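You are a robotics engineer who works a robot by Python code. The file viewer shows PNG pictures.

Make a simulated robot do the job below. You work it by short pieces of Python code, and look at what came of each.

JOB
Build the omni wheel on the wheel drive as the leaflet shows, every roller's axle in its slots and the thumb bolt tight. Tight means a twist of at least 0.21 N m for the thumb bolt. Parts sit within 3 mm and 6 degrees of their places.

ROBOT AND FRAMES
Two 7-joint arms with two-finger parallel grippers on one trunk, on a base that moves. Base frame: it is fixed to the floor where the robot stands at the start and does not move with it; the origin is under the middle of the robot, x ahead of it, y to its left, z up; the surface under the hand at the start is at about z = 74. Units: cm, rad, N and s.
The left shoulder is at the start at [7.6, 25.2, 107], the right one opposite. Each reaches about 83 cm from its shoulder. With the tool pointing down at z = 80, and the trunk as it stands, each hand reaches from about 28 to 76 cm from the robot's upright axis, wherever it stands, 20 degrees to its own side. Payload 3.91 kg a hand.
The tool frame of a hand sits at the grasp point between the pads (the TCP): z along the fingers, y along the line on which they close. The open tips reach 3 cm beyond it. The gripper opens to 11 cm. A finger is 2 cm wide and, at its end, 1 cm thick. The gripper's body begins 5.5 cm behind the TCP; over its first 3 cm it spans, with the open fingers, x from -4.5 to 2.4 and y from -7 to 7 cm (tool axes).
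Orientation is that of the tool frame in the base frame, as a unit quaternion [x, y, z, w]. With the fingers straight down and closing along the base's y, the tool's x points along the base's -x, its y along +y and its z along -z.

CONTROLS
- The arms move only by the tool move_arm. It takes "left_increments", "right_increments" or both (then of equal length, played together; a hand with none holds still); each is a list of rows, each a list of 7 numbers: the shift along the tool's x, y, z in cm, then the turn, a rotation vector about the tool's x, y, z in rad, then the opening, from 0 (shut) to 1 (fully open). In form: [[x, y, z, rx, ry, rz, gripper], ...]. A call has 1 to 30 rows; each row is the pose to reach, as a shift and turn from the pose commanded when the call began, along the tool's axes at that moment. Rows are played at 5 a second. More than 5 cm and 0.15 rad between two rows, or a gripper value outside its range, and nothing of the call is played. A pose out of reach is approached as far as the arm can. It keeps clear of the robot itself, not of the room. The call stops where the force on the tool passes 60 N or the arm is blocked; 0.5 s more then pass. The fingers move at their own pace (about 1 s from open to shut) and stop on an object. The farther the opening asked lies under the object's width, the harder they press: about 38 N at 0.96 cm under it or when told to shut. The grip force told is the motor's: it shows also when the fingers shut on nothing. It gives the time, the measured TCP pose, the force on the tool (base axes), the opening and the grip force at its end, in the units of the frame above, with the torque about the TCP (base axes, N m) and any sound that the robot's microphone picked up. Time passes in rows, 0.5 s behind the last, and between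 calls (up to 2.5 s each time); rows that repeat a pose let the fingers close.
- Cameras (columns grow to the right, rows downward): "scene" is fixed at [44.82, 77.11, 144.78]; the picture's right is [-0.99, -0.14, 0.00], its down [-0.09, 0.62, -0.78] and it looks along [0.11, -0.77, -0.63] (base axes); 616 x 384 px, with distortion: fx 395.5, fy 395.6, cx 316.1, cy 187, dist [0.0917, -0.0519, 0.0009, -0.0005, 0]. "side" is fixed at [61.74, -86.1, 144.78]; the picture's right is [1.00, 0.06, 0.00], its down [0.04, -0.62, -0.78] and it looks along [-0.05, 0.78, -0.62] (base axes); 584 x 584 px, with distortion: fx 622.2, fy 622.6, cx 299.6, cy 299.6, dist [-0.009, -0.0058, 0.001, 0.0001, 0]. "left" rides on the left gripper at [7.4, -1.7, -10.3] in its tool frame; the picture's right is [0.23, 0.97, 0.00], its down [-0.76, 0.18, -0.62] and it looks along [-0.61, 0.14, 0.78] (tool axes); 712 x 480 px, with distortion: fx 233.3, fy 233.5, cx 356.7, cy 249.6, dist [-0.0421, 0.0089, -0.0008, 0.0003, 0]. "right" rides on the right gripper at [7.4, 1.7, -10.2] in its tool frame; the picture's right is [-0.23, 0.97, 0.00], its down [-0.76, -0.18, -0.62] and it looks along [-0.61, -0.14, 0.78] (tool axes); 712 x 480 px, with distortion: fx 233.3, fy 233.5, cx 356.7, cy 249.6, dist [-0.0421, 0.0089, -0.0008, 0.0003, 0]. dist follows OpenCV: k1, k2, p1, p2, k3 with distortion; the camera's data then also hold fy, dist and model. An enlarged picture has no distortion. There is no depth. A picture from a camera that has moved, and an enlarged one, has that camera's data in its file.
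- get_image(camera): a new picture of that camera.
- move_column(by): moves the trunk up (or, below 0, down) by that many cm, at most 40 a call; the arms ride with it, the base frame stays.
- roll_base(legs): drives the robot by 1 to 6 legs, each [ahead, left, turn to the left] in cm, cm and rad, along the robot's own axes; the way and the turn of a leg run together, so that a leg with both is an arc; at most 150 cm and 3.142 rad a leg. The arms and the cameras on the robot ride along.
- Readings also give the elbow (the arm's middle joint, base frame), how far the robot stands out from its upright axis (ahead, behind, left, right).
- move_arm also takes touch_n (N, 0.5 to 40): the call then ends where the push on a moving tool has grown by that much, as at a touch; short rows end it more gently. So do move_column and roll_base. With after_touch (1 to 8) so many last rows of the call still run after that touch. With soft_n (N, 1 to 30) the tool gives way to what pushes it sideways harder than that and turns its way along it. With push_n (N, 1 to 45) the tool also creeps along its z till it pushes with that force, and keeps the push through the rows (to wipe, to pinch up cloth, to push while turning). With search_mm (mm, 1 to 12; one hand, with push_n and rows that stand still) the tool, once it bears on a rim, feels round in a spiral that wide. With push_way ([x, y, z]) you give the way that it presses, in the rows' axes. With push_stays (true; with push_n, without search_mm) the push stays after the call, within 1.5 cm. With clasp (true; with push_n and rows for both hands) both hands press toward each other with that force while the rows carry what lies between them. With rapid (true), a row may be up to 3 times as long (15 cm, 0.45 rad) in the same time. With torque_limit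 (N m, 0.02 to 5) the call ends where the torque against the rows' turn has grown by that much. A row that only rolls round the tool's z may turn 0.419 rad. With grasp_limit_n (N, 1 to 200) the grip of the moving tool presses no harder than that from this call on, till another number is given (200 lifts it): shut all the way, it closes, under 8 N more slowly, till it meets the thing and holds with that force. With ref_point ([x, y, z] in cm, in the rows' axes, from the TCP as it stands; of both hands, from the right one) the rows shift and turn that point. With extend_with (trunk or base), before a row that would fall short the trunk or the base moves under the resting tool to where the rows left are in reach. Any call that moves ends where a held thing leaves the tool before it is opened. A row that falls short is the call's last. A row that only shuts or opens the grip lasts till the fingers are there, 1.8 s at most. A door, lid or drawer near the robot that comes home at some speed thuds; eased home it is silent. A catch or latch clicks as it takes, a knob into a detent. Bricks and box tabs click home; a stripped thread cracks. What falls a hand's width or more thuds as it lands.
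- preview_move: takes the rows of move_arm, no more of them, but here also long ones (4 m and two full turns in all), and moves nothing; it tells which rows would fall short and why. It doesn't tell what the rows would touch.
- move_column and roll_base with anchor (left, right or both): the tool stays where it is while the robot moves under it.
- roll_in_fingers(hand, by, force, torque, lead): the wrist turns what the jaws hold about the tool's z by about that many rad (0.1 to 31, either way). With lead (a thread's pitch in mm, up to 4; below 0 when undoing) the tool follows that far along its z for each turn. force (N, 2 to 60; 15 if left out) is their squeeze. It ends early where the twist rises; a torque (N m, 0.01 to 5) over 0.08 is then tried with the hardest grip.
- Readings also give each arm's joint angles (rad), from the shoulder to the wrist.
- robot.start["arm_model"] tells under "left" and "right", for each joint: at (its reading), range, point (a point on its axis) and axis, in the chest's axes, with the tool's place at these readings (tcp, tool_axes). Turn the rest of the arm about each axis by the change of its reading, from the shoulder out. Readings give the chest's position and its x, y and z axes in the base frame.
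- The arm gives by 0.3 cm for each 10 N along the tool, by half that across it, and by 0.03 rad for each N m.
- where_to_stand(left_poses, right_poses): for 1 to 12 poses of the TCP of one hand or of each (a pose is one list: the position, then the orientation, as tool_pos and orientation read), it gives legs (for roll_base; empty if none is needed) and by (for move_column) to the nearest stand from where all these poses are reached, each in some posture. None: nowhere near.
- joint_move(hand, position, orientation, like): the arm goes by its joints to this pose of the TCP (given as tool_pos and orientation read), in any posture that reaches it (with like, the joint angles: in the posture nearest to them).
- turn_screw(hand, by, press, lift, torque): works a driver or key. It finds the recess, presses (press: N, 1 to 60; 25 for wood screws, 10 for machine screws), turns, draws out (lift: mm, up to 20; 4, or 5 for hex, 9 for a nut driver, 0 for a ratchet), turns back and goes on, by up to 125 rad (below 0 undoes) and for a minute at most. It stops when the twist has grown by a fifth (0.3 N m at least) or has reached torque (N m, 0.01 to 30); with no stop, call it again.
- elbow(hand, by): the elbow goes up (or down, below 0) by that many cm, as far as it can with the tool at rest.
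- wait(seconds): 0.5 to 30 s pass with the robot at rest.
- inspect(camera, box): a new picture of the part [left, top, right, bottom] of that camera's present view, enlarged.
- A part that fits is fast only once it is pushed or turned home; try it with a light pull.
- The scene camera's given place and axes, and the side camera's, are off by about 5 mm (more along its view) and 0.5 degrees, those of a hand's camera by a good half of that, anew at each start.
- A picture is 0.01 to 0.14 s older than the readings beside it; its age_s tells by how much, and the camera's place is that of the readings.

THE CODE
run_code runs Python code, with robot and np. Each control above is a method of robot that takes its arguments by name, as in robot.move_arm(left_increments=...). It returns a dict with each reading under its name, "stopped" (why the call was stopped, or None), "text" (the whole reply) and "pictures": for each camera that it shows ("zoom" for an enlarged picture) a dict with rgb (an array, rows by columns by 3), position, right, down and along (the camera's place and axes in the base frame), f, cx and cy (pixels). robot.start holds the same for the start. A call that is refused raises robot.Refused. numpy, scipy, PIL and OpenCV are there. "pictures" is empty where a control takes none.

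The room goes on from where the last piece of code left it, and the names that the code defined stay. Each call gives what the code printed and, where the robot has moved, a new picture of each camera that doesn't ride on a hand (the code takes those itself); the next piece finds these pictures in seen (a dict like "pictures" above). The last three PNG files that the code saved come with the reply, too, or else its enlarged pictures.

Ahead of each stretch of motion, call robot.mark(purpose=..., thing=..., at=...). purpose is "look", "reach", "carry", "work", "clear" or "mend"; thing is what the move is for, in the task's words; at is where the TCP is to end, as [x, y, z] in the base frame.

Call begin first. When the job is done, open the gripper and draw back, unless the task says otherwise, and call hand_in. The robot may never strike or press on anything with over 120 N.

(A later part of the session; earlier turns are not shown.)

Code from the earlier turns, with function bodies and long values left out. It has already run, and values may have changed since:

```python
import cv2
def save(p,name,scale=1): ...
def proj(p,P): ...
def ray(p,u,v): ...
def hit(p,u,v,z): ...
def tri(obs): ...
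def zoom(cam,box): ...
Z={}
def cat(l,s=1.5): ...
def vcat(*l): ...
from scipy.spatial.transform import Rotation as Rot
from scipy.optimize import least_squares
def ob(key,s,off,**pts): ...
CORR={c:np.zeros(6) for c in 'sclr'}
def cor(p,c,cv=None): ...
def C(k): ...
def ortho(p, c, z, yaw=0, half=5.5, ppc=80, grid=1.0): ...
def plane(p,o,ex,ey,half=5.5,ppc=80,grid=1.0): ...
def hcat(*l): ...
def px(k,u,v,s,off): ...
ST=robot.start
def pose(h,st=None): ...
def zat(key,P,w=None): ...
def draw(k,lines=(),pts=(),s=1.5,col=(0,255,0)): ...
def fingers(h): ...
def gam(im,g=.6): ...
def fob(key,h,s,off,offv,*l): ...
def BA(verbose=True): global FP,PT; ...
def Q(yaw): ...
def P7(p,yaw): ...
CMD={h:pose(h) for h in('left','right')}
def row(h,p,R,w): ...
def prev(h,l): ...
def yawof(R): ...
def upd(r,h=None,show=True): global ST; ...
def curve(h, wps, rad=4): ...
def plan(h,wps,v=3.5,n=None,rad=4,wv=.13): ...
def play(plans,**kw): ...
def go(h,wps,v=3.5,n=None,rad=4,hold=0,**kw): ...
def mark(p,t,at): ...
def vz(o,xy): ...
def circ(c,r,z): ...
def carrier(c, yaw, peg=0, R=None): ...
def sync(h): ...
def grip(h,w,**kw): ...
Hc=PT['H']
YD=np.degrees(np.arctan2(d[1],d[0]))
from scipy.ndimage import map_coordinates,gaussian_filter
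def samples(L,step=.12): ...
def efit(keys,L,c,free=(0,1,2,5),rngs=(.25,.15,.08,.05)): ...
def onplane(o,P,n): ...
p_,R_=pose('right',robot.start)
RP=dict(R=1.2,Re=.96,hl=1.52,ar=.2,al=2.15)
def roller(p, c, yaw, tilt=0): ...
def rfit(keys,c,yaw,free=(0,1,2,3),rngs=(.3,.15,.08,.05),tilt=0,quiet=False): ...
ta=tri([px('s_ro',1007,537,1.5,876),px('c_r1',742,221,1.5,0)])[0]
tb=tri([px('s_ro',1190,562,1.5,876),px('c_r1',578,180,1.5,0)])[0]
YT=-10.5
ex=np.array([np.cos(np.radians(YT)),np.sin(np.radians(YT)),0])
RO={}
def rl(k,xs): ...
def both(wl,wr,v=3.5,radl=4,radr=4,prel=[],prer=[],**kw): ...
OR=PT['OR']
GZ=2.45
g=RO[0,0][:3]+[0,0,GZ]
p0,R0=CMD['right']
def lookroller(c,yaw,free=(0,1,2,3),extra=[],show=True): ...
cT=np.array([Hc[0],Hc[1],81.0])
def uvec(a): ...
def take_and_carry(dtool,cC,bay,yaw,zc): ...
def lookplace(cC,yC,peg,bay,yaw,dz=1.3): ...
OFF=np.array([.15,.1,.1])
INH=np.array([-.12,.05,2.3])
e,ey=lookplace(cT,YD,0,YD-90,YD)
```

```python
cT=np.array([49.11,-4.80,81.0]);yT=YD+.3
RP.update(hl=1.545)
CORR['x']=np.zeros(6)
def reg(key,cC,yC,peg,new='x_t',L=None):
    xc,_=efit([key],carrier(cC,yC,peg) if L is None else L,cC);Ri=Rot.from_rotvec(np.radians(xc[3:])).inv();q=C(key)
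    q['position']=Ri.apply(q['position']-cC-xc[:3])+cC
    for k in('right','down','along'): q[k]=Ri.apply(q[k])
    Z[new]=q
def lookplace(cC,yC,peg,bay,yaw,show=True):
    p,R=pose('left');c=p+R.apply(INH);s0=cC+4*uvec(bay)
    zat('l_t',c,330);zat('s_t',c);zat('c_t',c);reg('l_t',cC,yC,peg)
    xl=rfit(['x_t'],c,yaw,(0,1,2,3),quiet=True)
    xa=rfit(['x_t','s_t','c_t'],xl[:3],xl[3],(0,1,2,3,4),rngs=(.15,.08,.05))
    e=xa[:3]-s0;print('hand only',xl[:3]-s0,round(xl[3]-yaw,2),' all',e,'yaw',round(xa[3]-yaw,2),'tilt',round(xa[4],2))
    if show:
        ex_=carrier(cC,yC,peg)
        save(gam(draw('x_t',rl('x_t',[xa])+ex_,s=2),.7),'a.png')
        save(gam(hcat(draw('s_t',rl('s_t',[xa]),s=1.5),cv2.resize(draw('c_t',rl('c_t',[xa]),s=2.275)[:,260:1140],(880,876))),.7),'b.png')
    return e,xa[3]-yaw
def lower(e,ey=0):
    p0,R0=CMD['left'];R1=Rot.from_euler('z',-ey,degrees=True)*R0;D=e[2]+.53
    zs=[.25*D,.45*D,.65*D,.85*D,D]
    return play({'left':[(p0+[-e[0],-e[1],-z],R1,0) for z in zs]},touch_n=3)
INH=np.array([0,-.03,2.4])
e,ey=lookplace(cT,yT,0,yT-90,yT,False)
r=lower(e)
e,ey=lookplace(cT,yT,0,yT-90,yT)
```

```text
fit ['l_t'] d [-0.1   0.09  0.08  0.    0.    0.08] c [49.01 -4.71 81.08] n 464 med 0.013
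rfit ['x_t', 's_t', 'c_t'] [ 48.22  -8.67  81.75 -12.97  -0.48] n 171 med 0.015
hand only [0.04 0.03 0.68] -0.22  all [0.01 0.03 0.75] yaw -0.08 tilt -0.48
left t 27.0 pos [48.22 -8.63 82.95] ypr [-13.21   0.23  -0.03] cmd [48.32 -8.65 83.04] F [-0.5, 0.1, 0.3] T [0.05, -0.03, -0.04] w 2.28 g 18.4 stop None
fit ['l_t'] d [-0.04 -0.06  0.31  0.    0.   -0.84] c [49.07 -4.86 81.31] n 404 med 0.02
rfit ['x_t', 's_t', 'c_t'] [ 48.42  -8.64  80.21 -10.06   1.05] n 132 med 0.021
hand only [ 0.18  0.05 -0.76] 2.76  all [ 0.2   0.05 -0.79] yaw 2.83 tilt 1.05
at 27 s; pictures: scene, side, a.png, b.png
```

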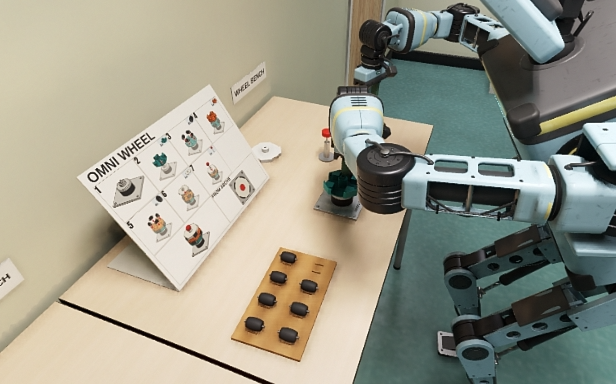

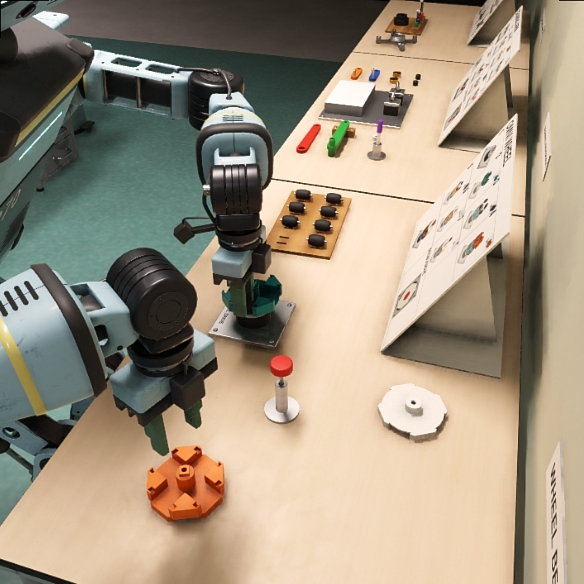

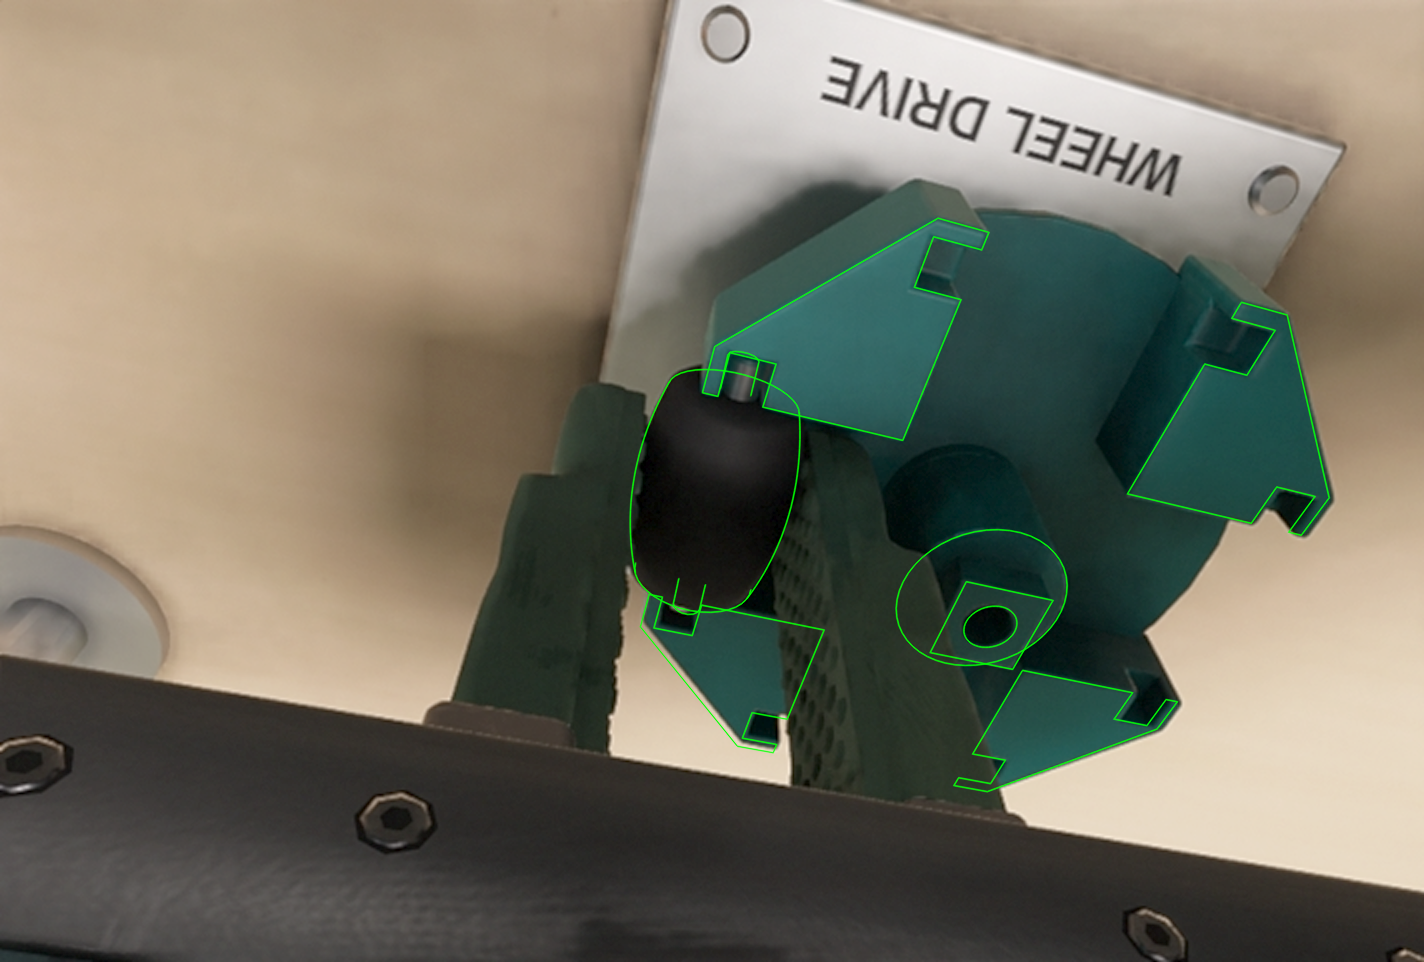

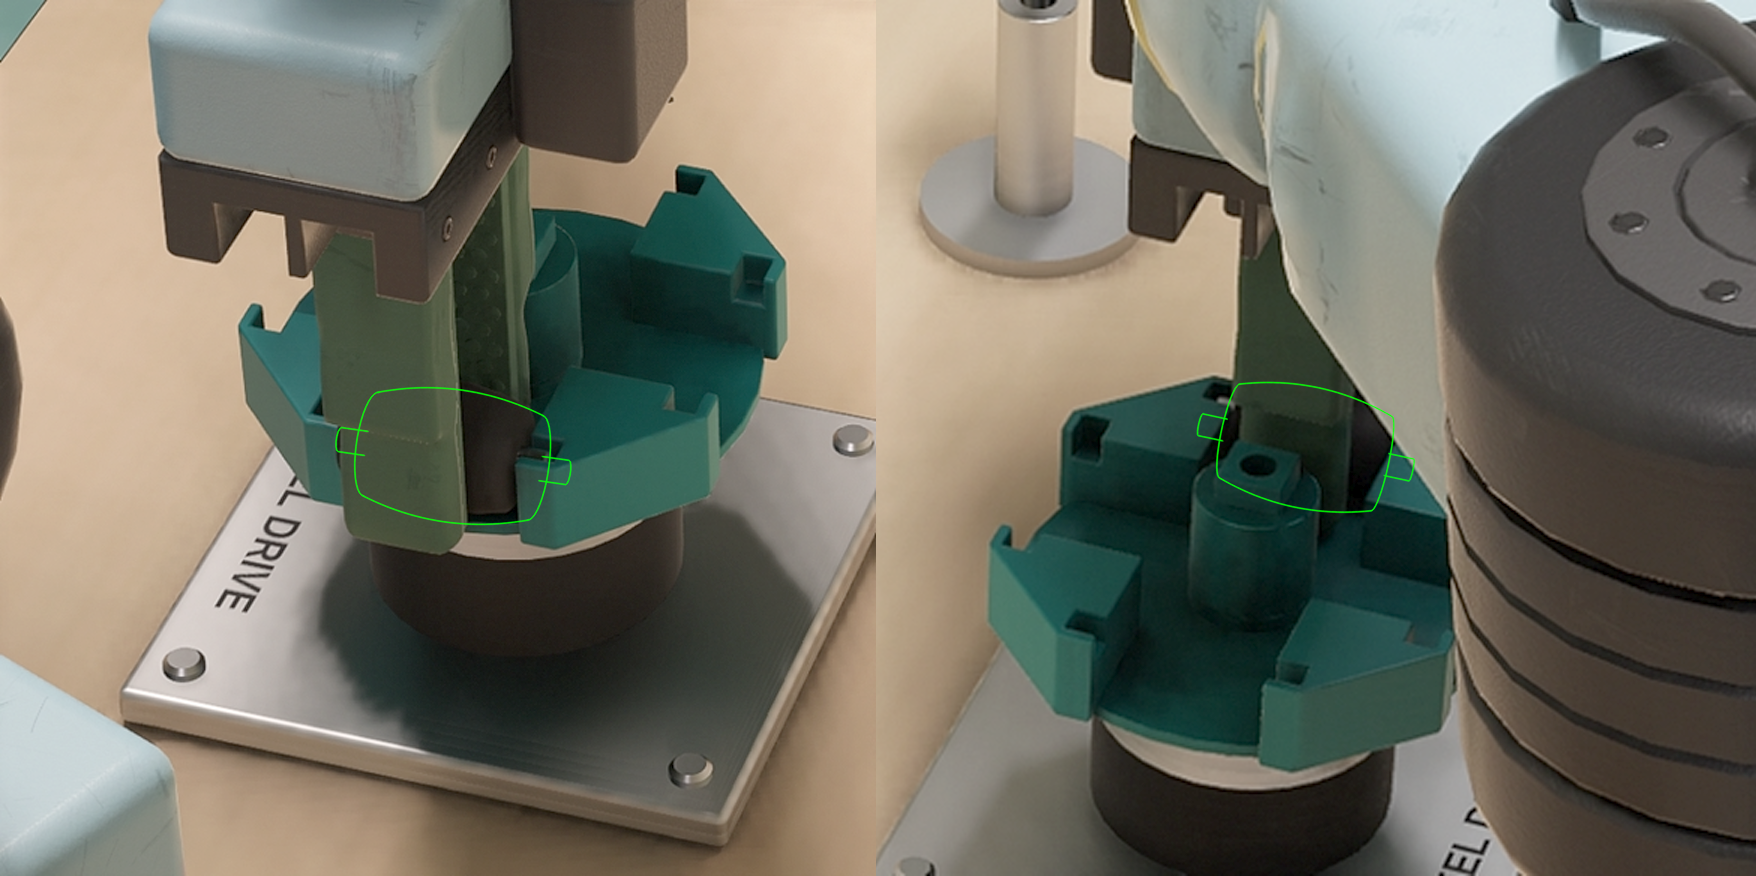

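```python
x,L=efit(['s_t','c_t'],carrier(cT,yT),cT,free=range(6))
x2,L2=efit(['l_t'],carrier(cT,yT),cT,free=range(6))
save(gam(hcat(draw('s_t',carrier(cT,yT),s=1.5),draw('s_t',L,s=1.5)),.7),'a.png')
```

```text
fit ['s_t', 'c_t'] d [ 0.   -0.04  0.06  1.53  0.06 -0.32] c [49.11 -4.84 81.05] n 800 med 0.016
fit ['l_t'] d [-0.02 -0.03  0.26  1.62  0.15 -0.25] c [49.09 -4.83 81.26] n 477 med 0.011
at 27 s; pictures: a.png
```

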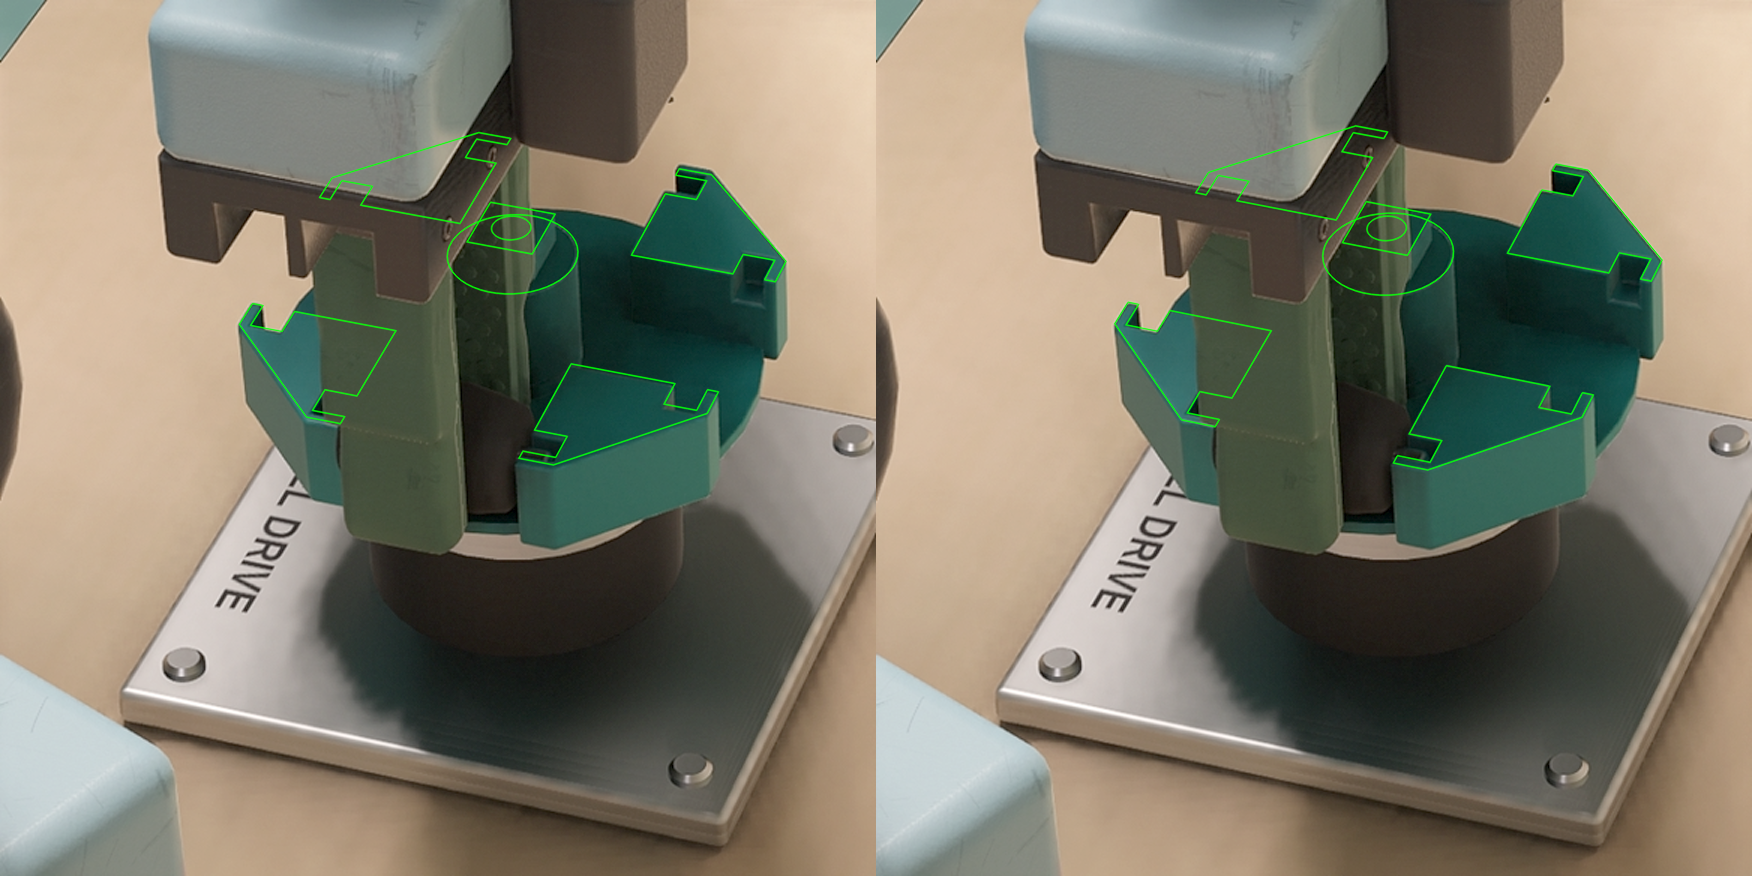

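```python
def lower(e,ey=0):
    p0,R0=CMD['left'];R1=Rot.from_euler('z',-ey,degrees=True)*R0;D=e[2]+.42
    zs=[.2*D,.4*D,.62*D,.84*D,D]
    return play({'left':[(p0+[-e[0],-e[1],-z],R1,0) for z in zs]},touch_n=3)
GOFF=np.array([.17,.1,.1])
def release_next(key,zc):
    p0,R0=CMD['left'];y0=yawof(R0)[0]
    mark('clear','roller',p0)
    grip('left',2.85)
    g=RO[key][:3]+[0,0,GZ]+GOFF
    mark('reach','roller',g)
    pre=[(p0+[0,0,z],R0,2.85) for z in(.6,1.6,3)]
    c=CMD['left'];CMD['left']=(pre[-1][0],R0)
    pl=plan('left',[([p0[0],p0[1],zc+.5],R0,2.85),([g[0],g[1],zc-3],YT,4),(g,YT,4)],rad=4);CMD['left']=c
    return play({'left':pre+pl})
def lookpick(key):
    c=RO[key][:3];zat('l_t',c,200);xl=rfit(['l_t'],c,YT,quiet=True);p,R=pose('left');t=R.inv().apply(xl[:3]-p);print('in tool',t,'yaw',xl[3])
    save(gam(draw('l_t',rl('l_t',[xl])+fingers('left'),s=1.2),.7),'c.png');return t
def check(cC,yC,peg,bays):
    zat('s_t',cC+[0,0,-1]);zat('c_t',cC+[0,0,-1]);x,L=efit(['s_t'],carrier(cC,yC,peg),cC,free=(0,1,3,4,5))
    xs=[np.r_[cC+4*uvec(b)+[0,0,-.46],b+90,0] for b in bays]
    save(gam(hcat(draw('s_t',[],s=1.5),draw('s_t',carrier(cC,yC,peg)+rl('s_t',xs),s=1.5)),.7),'a.png');return x
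r=release_next((0,1),88.5)
check(cT,yT,0,[yT-90]);t=lookpick((0,1))
```

```text
left t 27.8 pos [48.22 -8.63 82.94] ypr [-13.21   0.23  -0.03] cmd [48.32 -8.65 83.04] F [1.2, -1.3, 0.8] T [-0.01, -0.02, 0.0] w 2.85 g 0.1 stop None
left t 31.6 pos [59.23 18.31 78.2 ] ypr [-10.78   0.11  -0.01] cmd [59.3  18.28 78.34] F [-0.6, -0.5, 0.1] T [-0.04, 0.0, 0.03] w 3.95 g 0.1 stop None
fit ['s_t'] d [-0.01  0.01  0.   -0.1   0.01 -0.39] c [49.11 -4.79 81.  ] n 531 med 0.009
in tool [ 0.04 -0.08  2.26] yaw -10.477916818297082
at 32 s; pictures: scene, side, a.png, c.png
```

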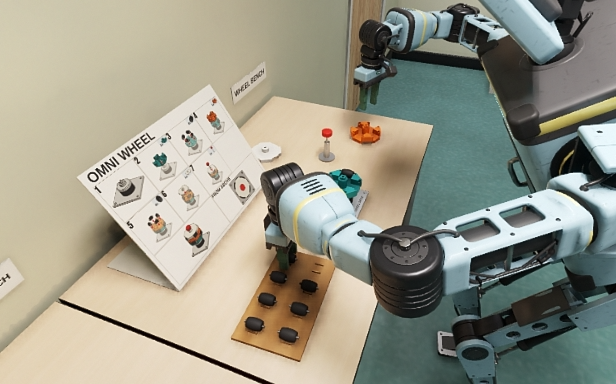

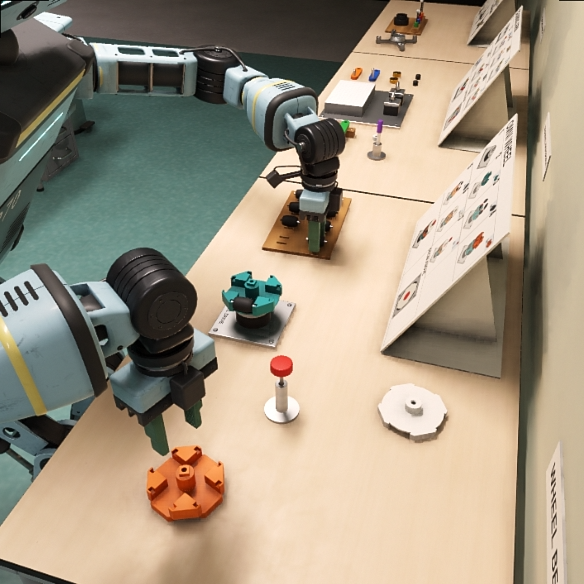

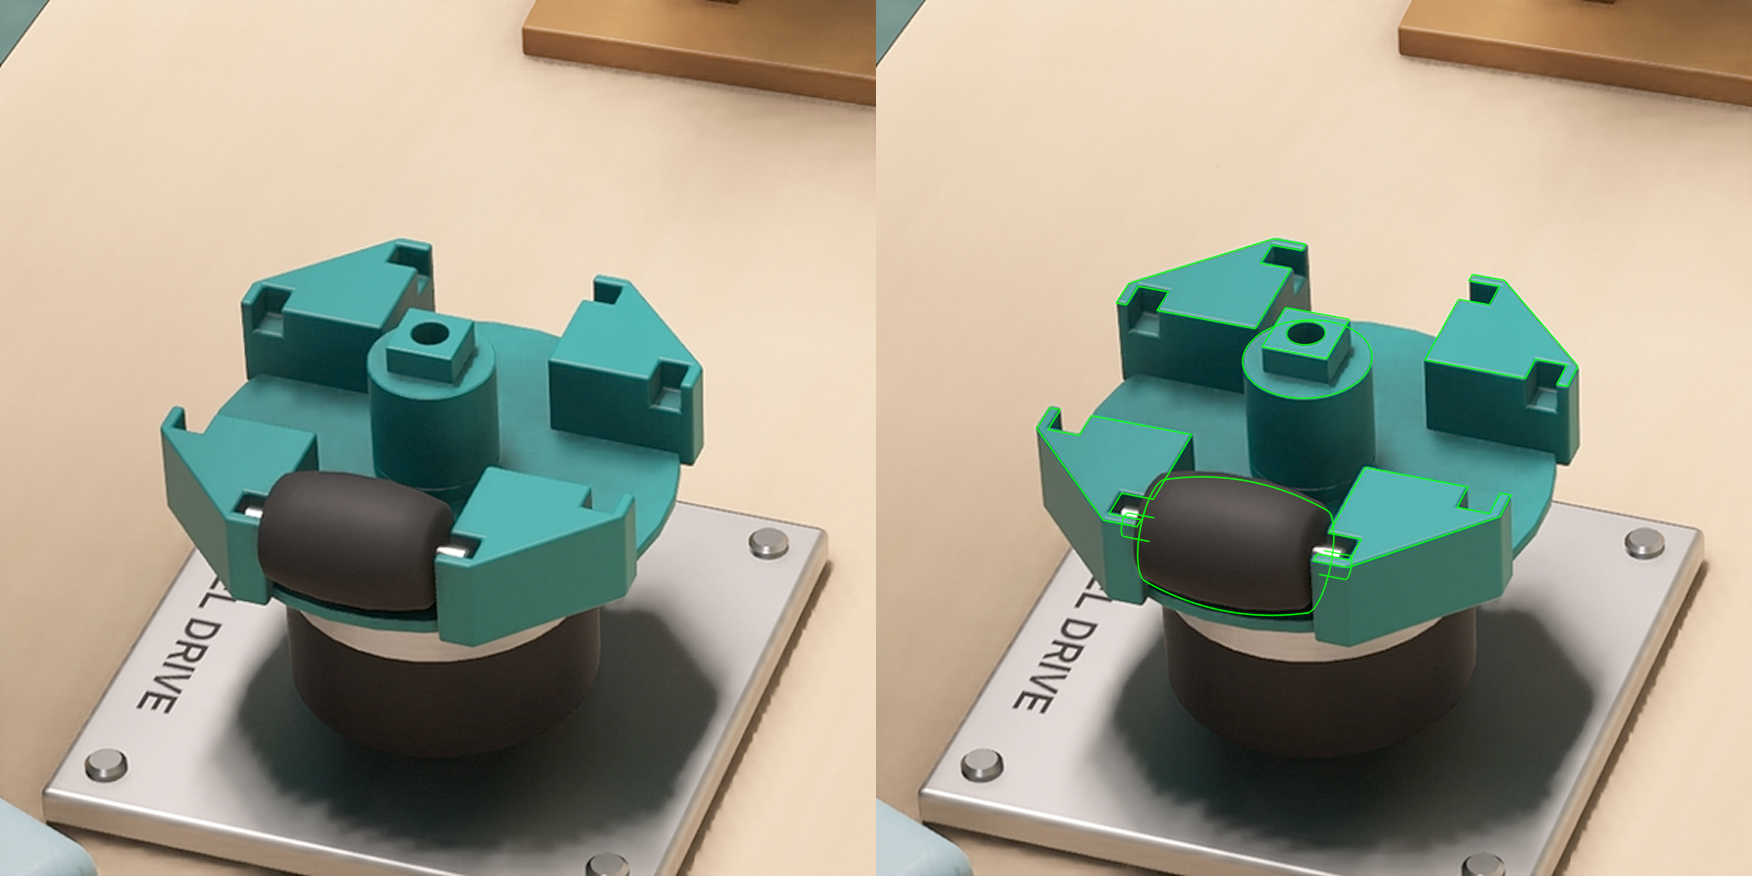

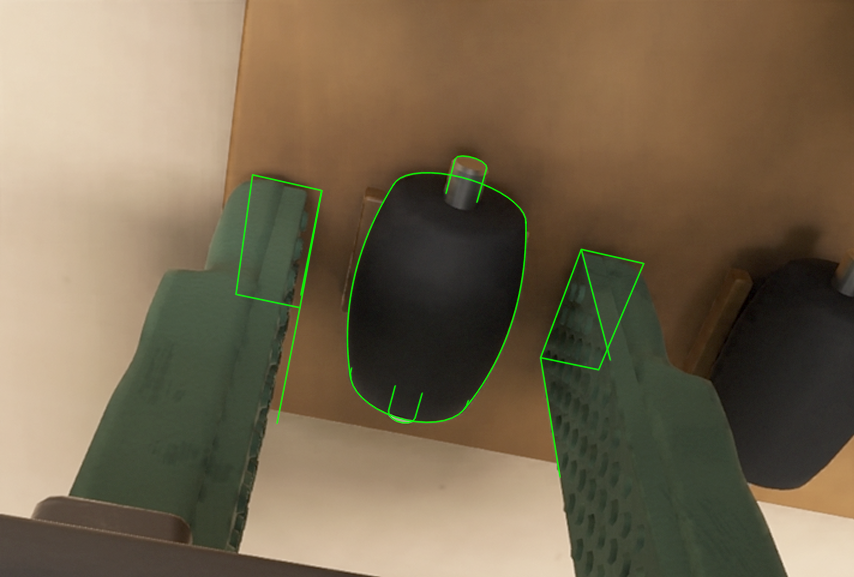

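```python
TC={}
for h,k in(('left','l_f1'),('right','r_f1')):
    p_,R_=pose(h,robot.start);q=C(k);TC[h]={'position':R_.inv().apply(q['position']-p_),**{a:R_.inv().apply(q[a]) for a in('right','down','along')}}
def toolcam(key,h,new='x_h'):
    p,R=pose(h);q=dict(Z[key]);q['position']=p+R.apply(TC[h]['position'])
    for a in('right','down','along'): q[a]=R.apply(TC[h][a])
    Z[new]=q
def lookpick(key):
    c=RO[key][:3];zat('l_t',c,200);toolcam('l_t','left');xl=rfit(['x_h'],c,YT,quiet=True);p,R=pose('left');t=R.inv().apply(xl[:3]-p);print('in tool',t,'yaw',xl[3])
    save(gam(draw('x_h',rl('x_h',[xl])+fingers('left'),s=1.2),.7),'c.png');return t
def lower(e,ey=0):
    p0,R0=CMD['left'];R1=Rot.from_euler('z',-ey,degrees=True)*R0;D=e[2]+.39
    zs=[.2*D,.4*D,.62*D,.84*D,D]
    return play({'left':[(p0+[-e[0],-e[1],-z],R1,0) for z in zs]},touch_n=3)
def take_and_carry(t,cC,bay,yaw,zc):
    p0,R0=CMD['left'];d=np.array([t[0],t[1],0])
    assert np.linalg.norm(d)<.5
    if np.linalg.norm(d)>.15: p1=p0+R0.apply(d);play({'left':[(p1,R0,3.4),(p1,R0,0)]},grasp_limit_n=20)
    else: p1=p0;grip('left',0,grasp_limit_n=20)
    assert 2.0<ST['left_gripper_width']<2.5
    seat=cC+4*uvec(bay)+[0,0,-.42+GZ]
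    mark('carry','roller',seat)
    hv=seat+[0,0,1.3]+OFF
    return go('left',[([p1[0],p1[1],zc-2],R0,0),([hv[0],hv[1]+9,zc],YT+.72*(yaw-YT),0),([hv[0],hv[1],zc],yaw,0),(hv,yaw,0)],rad=4)
yT=yT-.39;OFF=np.array([.12,.07,.1])
t=lookpick((0,1))
r=take_and_carry(t,cT,yT+90,yT,88)
e,ey=lookplace(cT,yT,0,yT+90,yT)
```

```text
in tool [0.01 0.02 2.35] yaw -10.768199856103903
left t 32.5 pos [59.09 18.18 78.19] ypr [-10.78   0.11  -0.01] cmd [59.3  18.28 78.34] F [0.4, -0.6, -0.3] T [-0.01, 0.01, 0.01] w 2.3 g 12.1 stop None
left t 35.4 pos [50.12 -0.83 84.26] ypr [-13.44  -0.03  -0.23] cmd [50.15 -0.84 84.43] F [0.1, -1.0, -0.5] T [0.0, 0.02, 0.0] w 2.28 g 18.2 stop None
fit ['l_t'] d [0.01 0.11 0.17 0.   0.   0.06] c [49.12 -4.69 81.17] n 438 med 0.013
rfit ['x_t', 's_t', 'c_t'] [ 50.11  -0.94  81.93 -12.74   0.04] n 185 med 0.018
hand only [ 0.13 -0.03  0.84] 0.67  all [ 0.08 -0.03  0.93] yaw 0.54 tilt 0.04
at 35 s; pictures: scene, side, c.png, a.png, b.png
```

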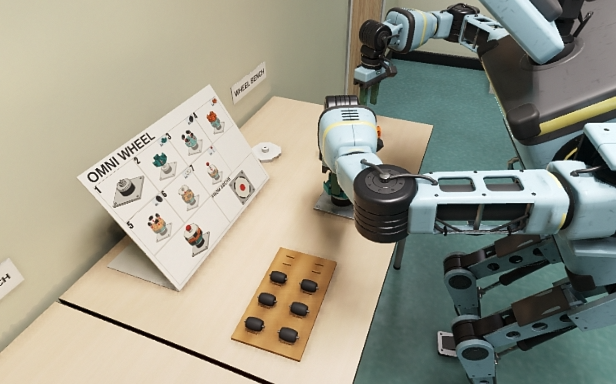

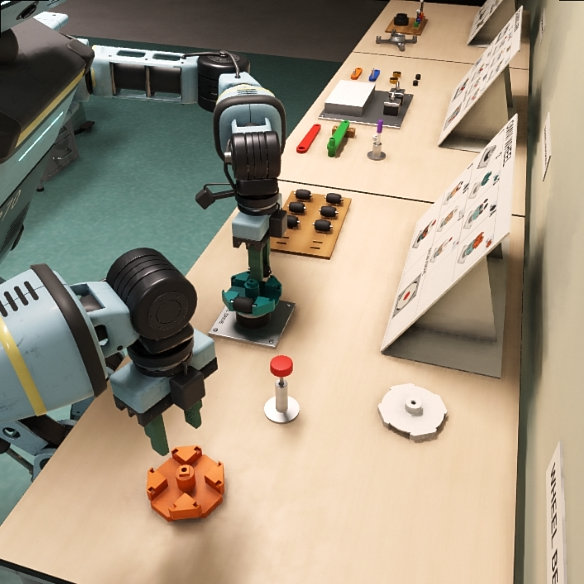

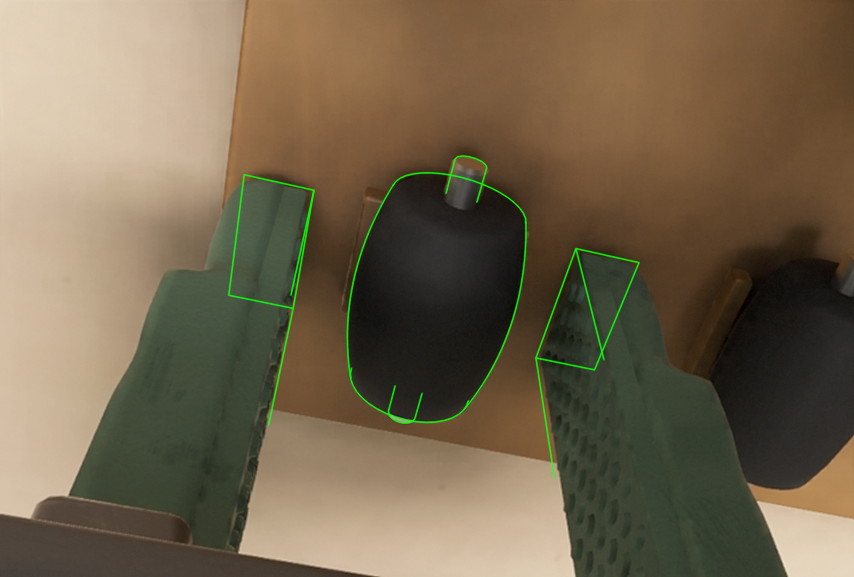

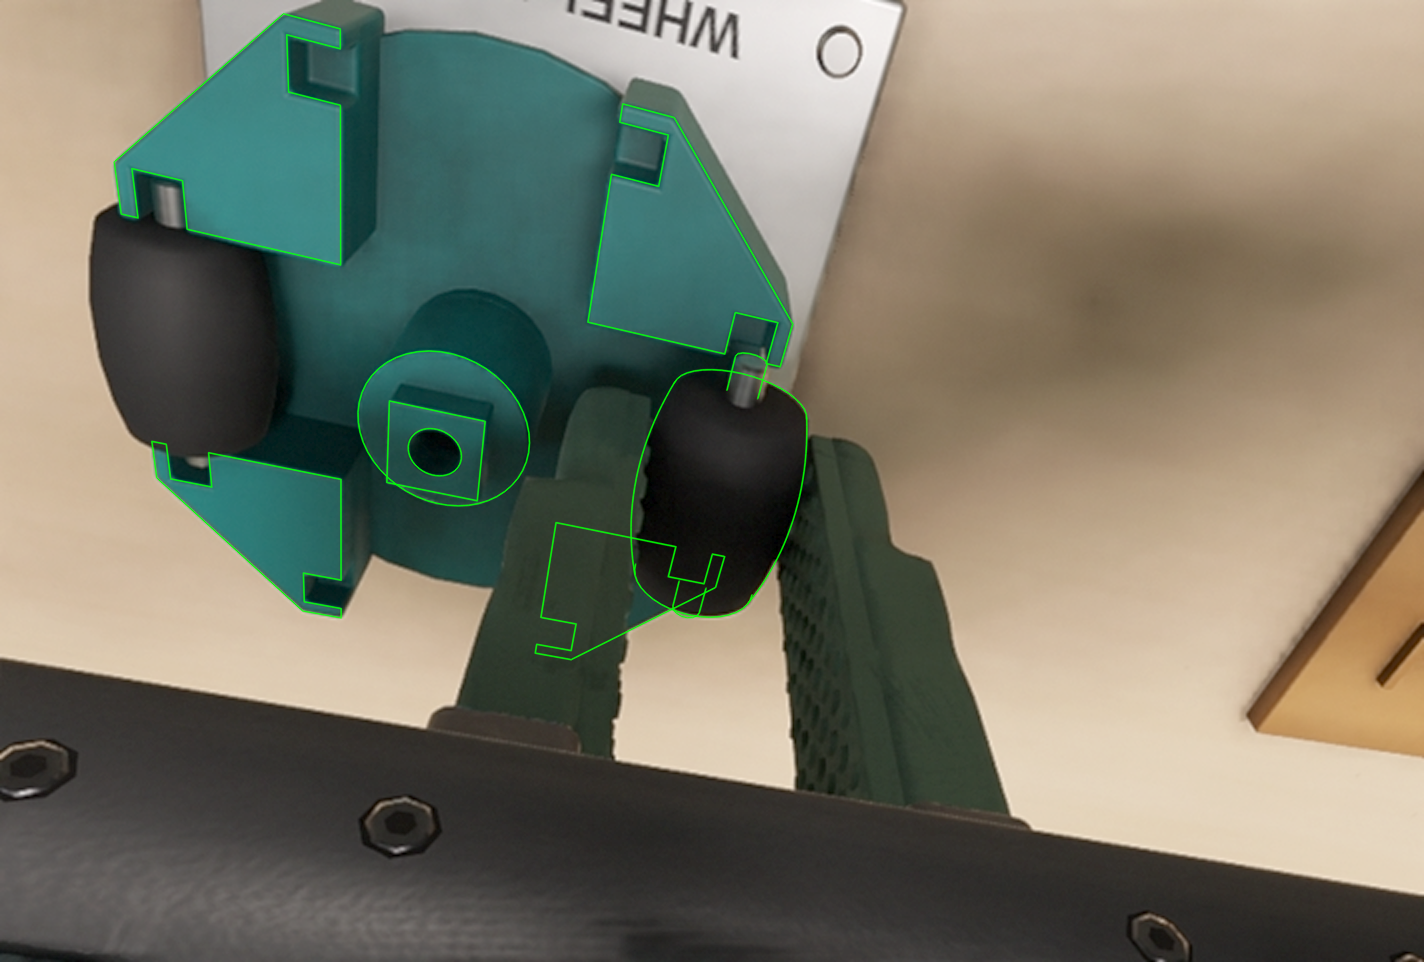

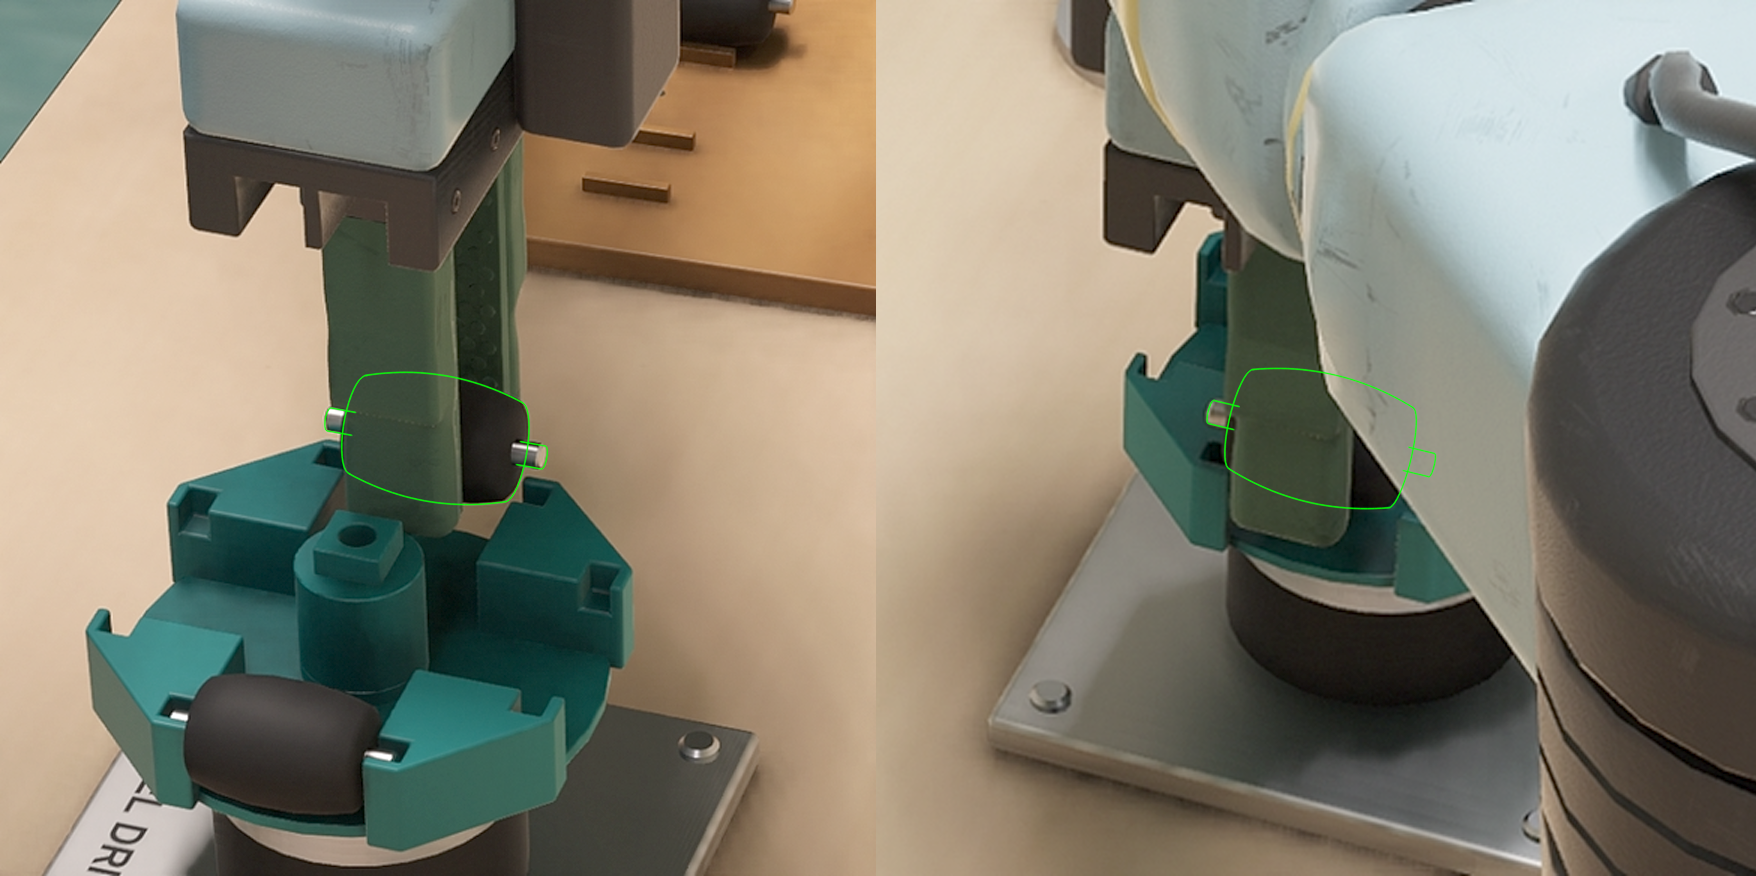

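```python
def seated(cC,yC,peg):
    zat('l_t',pose('left')[0]+[0,0,-2.4],330)
    x,L=efit(['l_t'],carrier(cC,yC,peg),cC,free=range(6));save(gam(draw('l_t',[],s=1.5),.7),'b.png')
    return np.hypot(x[3],x[4])<1.8
r=lower(e,ey*.5)
if not r['stopped'] and seated(cT,yT,0):
    r=release_next((1,0),88)
    x=check(cT,yT,0,[yT-90,yT+90]);t=lookpick((1,0))
```

```text
left t 36.7 pos [50.   -0.72 82.97] ypr [-13.44   0.09  -0.24] cmd [50.07 -0.8  83.11] F [-0.6, 0.8, 0.1] T [-0.02, 0.03, -0.03] w 2.28 g 18.2 stop None
fit ['l_t'] d [-0.02  0.11  0.26 -0.88  0.31  0.27] c [49.09 -4.69 81.26] n 472 med 0.012
left t 37.9 pos [50.   -0.72 82.97] ypr [-13.44  -0.03  -0.23] cmd [50.07 -0.8  83.11] F [-0.4, 1.1, 0.0] T [0.01, -0.01, -0.02] w 3.07 g 0.0 stop None
left t 41.3 pos [53.45 25.26 78.15] ypr [-10.78   0.22  -0.14] cmd [53.46 25.27 78.33] F [0.6, -1.3, -0.7] T [0.01, 0.01, -0.01] w 3.99 g 0.1 stop None
fit ['s_t'] d [-0.02 -0.03  0.   -0.1   0.01  0.17] c [49.09 -4.83 81.  ] n 526 med 0.009
in tool [ 0.04 -0.01  2.27] yaw -10.866344006760349
at 41 s; pictures: scene, side, b.png, a.png, c.png
```

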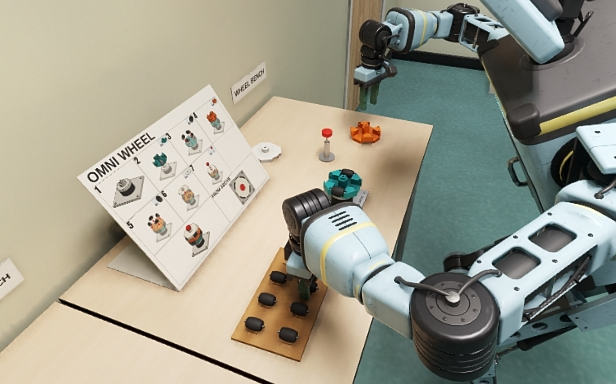

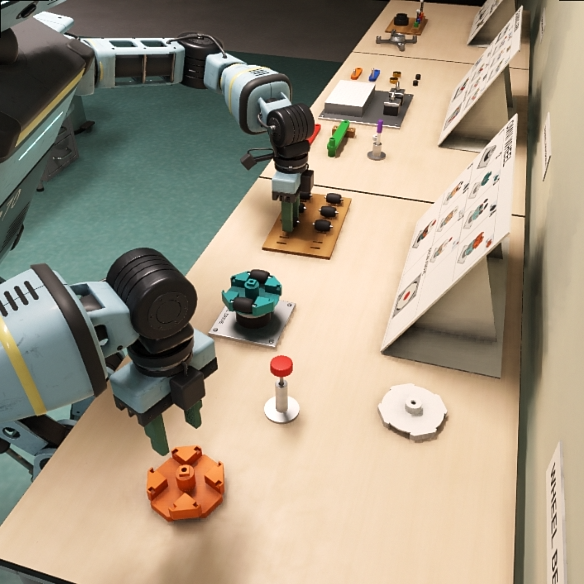

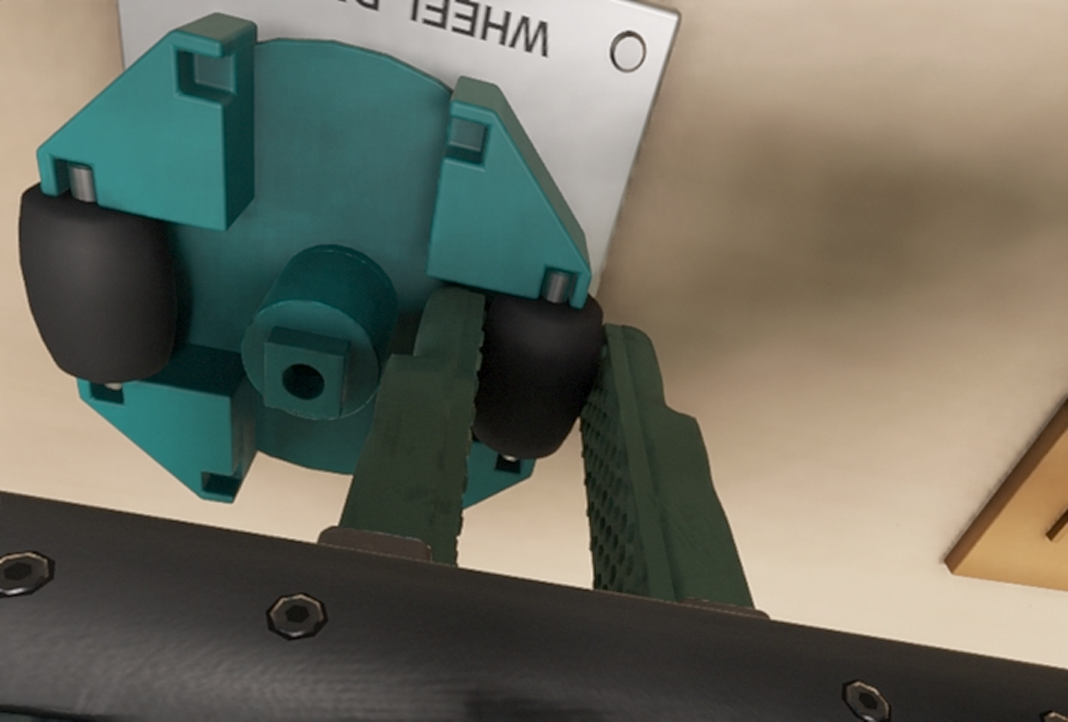

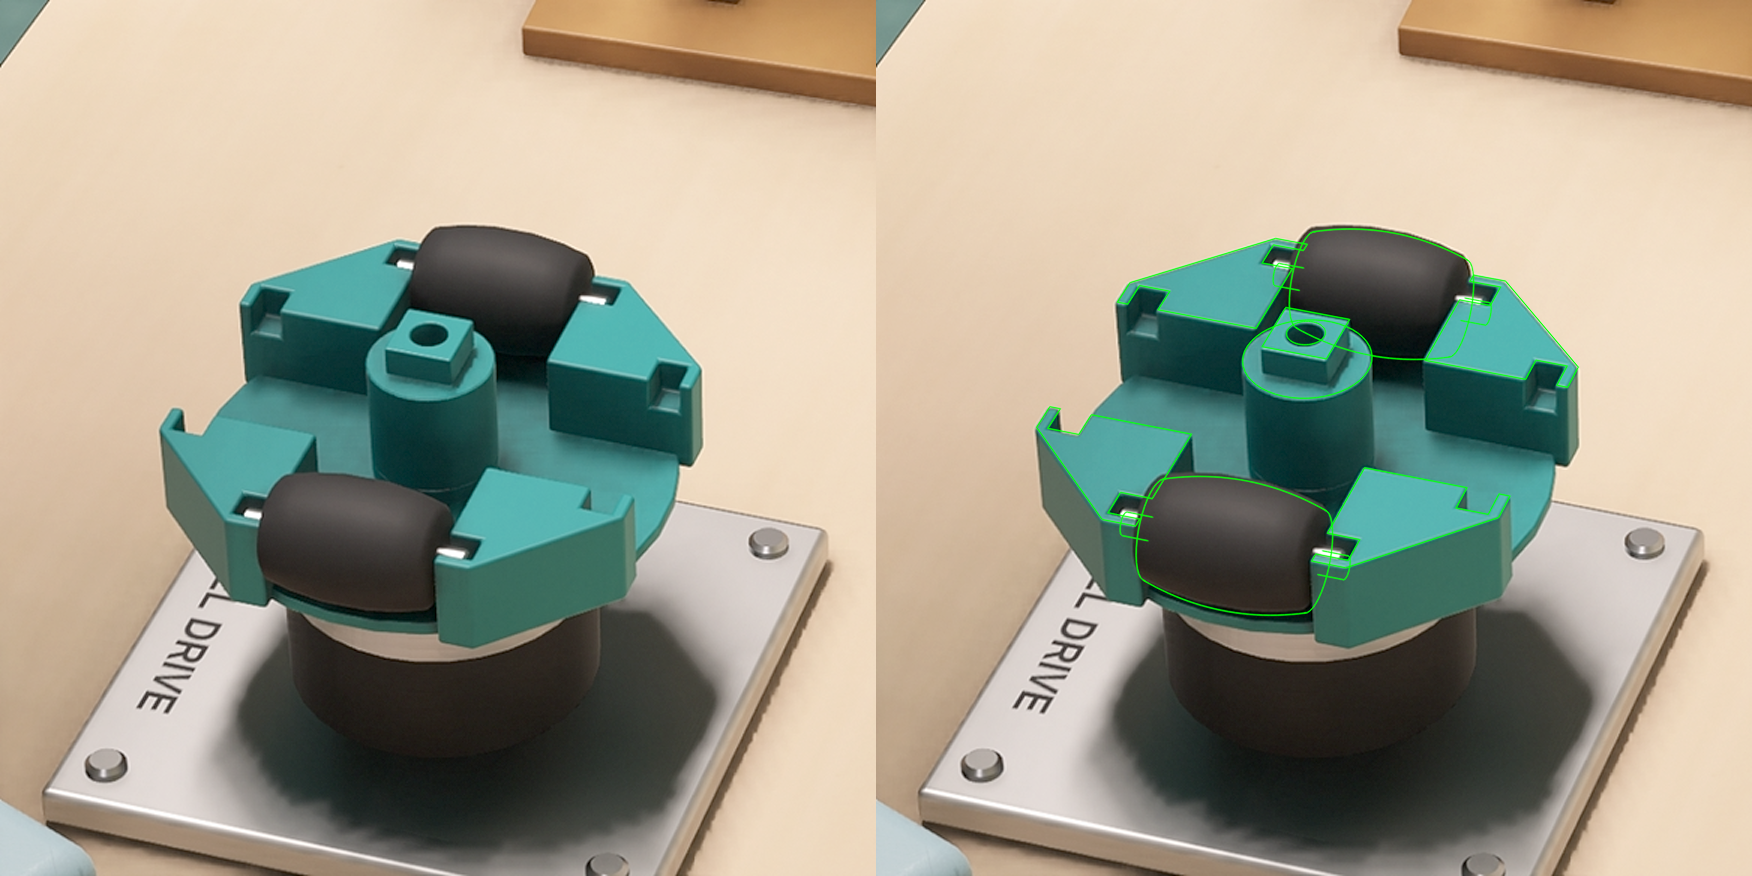

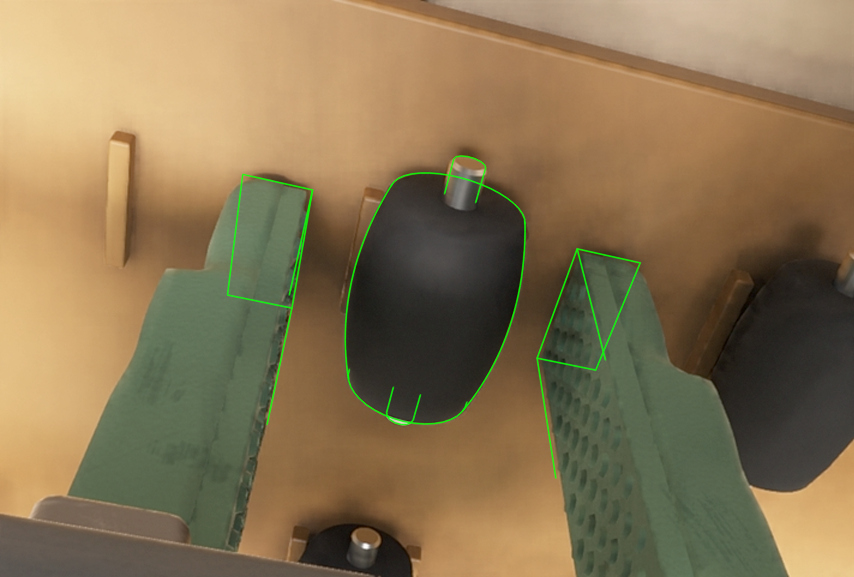

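```python
cT=cT+x[:3];yT+=x[5]
def lower(e,ey=0):
    p0,R0=CMD['left'];R1=Rot.from_euler('z',-ey,degrees=True)*R0;D=e[2]+.33
    zs=[.2*D,.4*D,.62*D,.84*D,D]
    return play({'left':[(p0+[-e[0],-e[1],-z],R1,0) for z in zs]},touch_n=3)
ok=[prev('left',[(cT+4*uvec(b)+[0,9,7],52),(cT+4*uvec(b)+[0,0,7],yT+90),(cT+4*uvec(b)+[0,0,2],yT+90)]) for b in(yT+180,yT)];print(ok)
if ok[0].startswith('every'):
    r=take_and_carry(t,cT,yT+180,yT+90,88)
    e,ey=lookplace(cT,yT,0,yT+180,yT+90)
```

```text
['every row is in reach', 'every row is in reach']
left t 42.2 pos [53.45 25.25 78.14] ypr [-10.67   0.11  -0.01] cmd [53.46 25.27 78.33] F [0.4, 1.1, 0.5] T [-0.03, -0.02, 0.01] w 2.49 g 14.2 stop None
left t 46.0 pos [45.15 -3.98 84.21] ypr [76.35 -0.07  0.09] cmd [45.31 -3.86 84.43] F [0.7, 0.2, -0.4] T [0.02, 0.0, 0.01] w 2.27 g 18.9 stop None
fit ['l_t'] d [-0.05 -0.    0.12  0.    0.    0.38] c [49.04 -4.83 81.12] n 432 med 0.012
rfit ['x_t', 's_t', 'c_t'] [45.18 -4.05 81.79 76.87 -0.64] n 168 med 0.014
hand only [-0.01 -0.08  0.73] -0.31  all [-0.02 -0.12  0.79] yaw -0.03 tilt -0.64
at 46 s; pictures: scene, side, a.png, b.png
```

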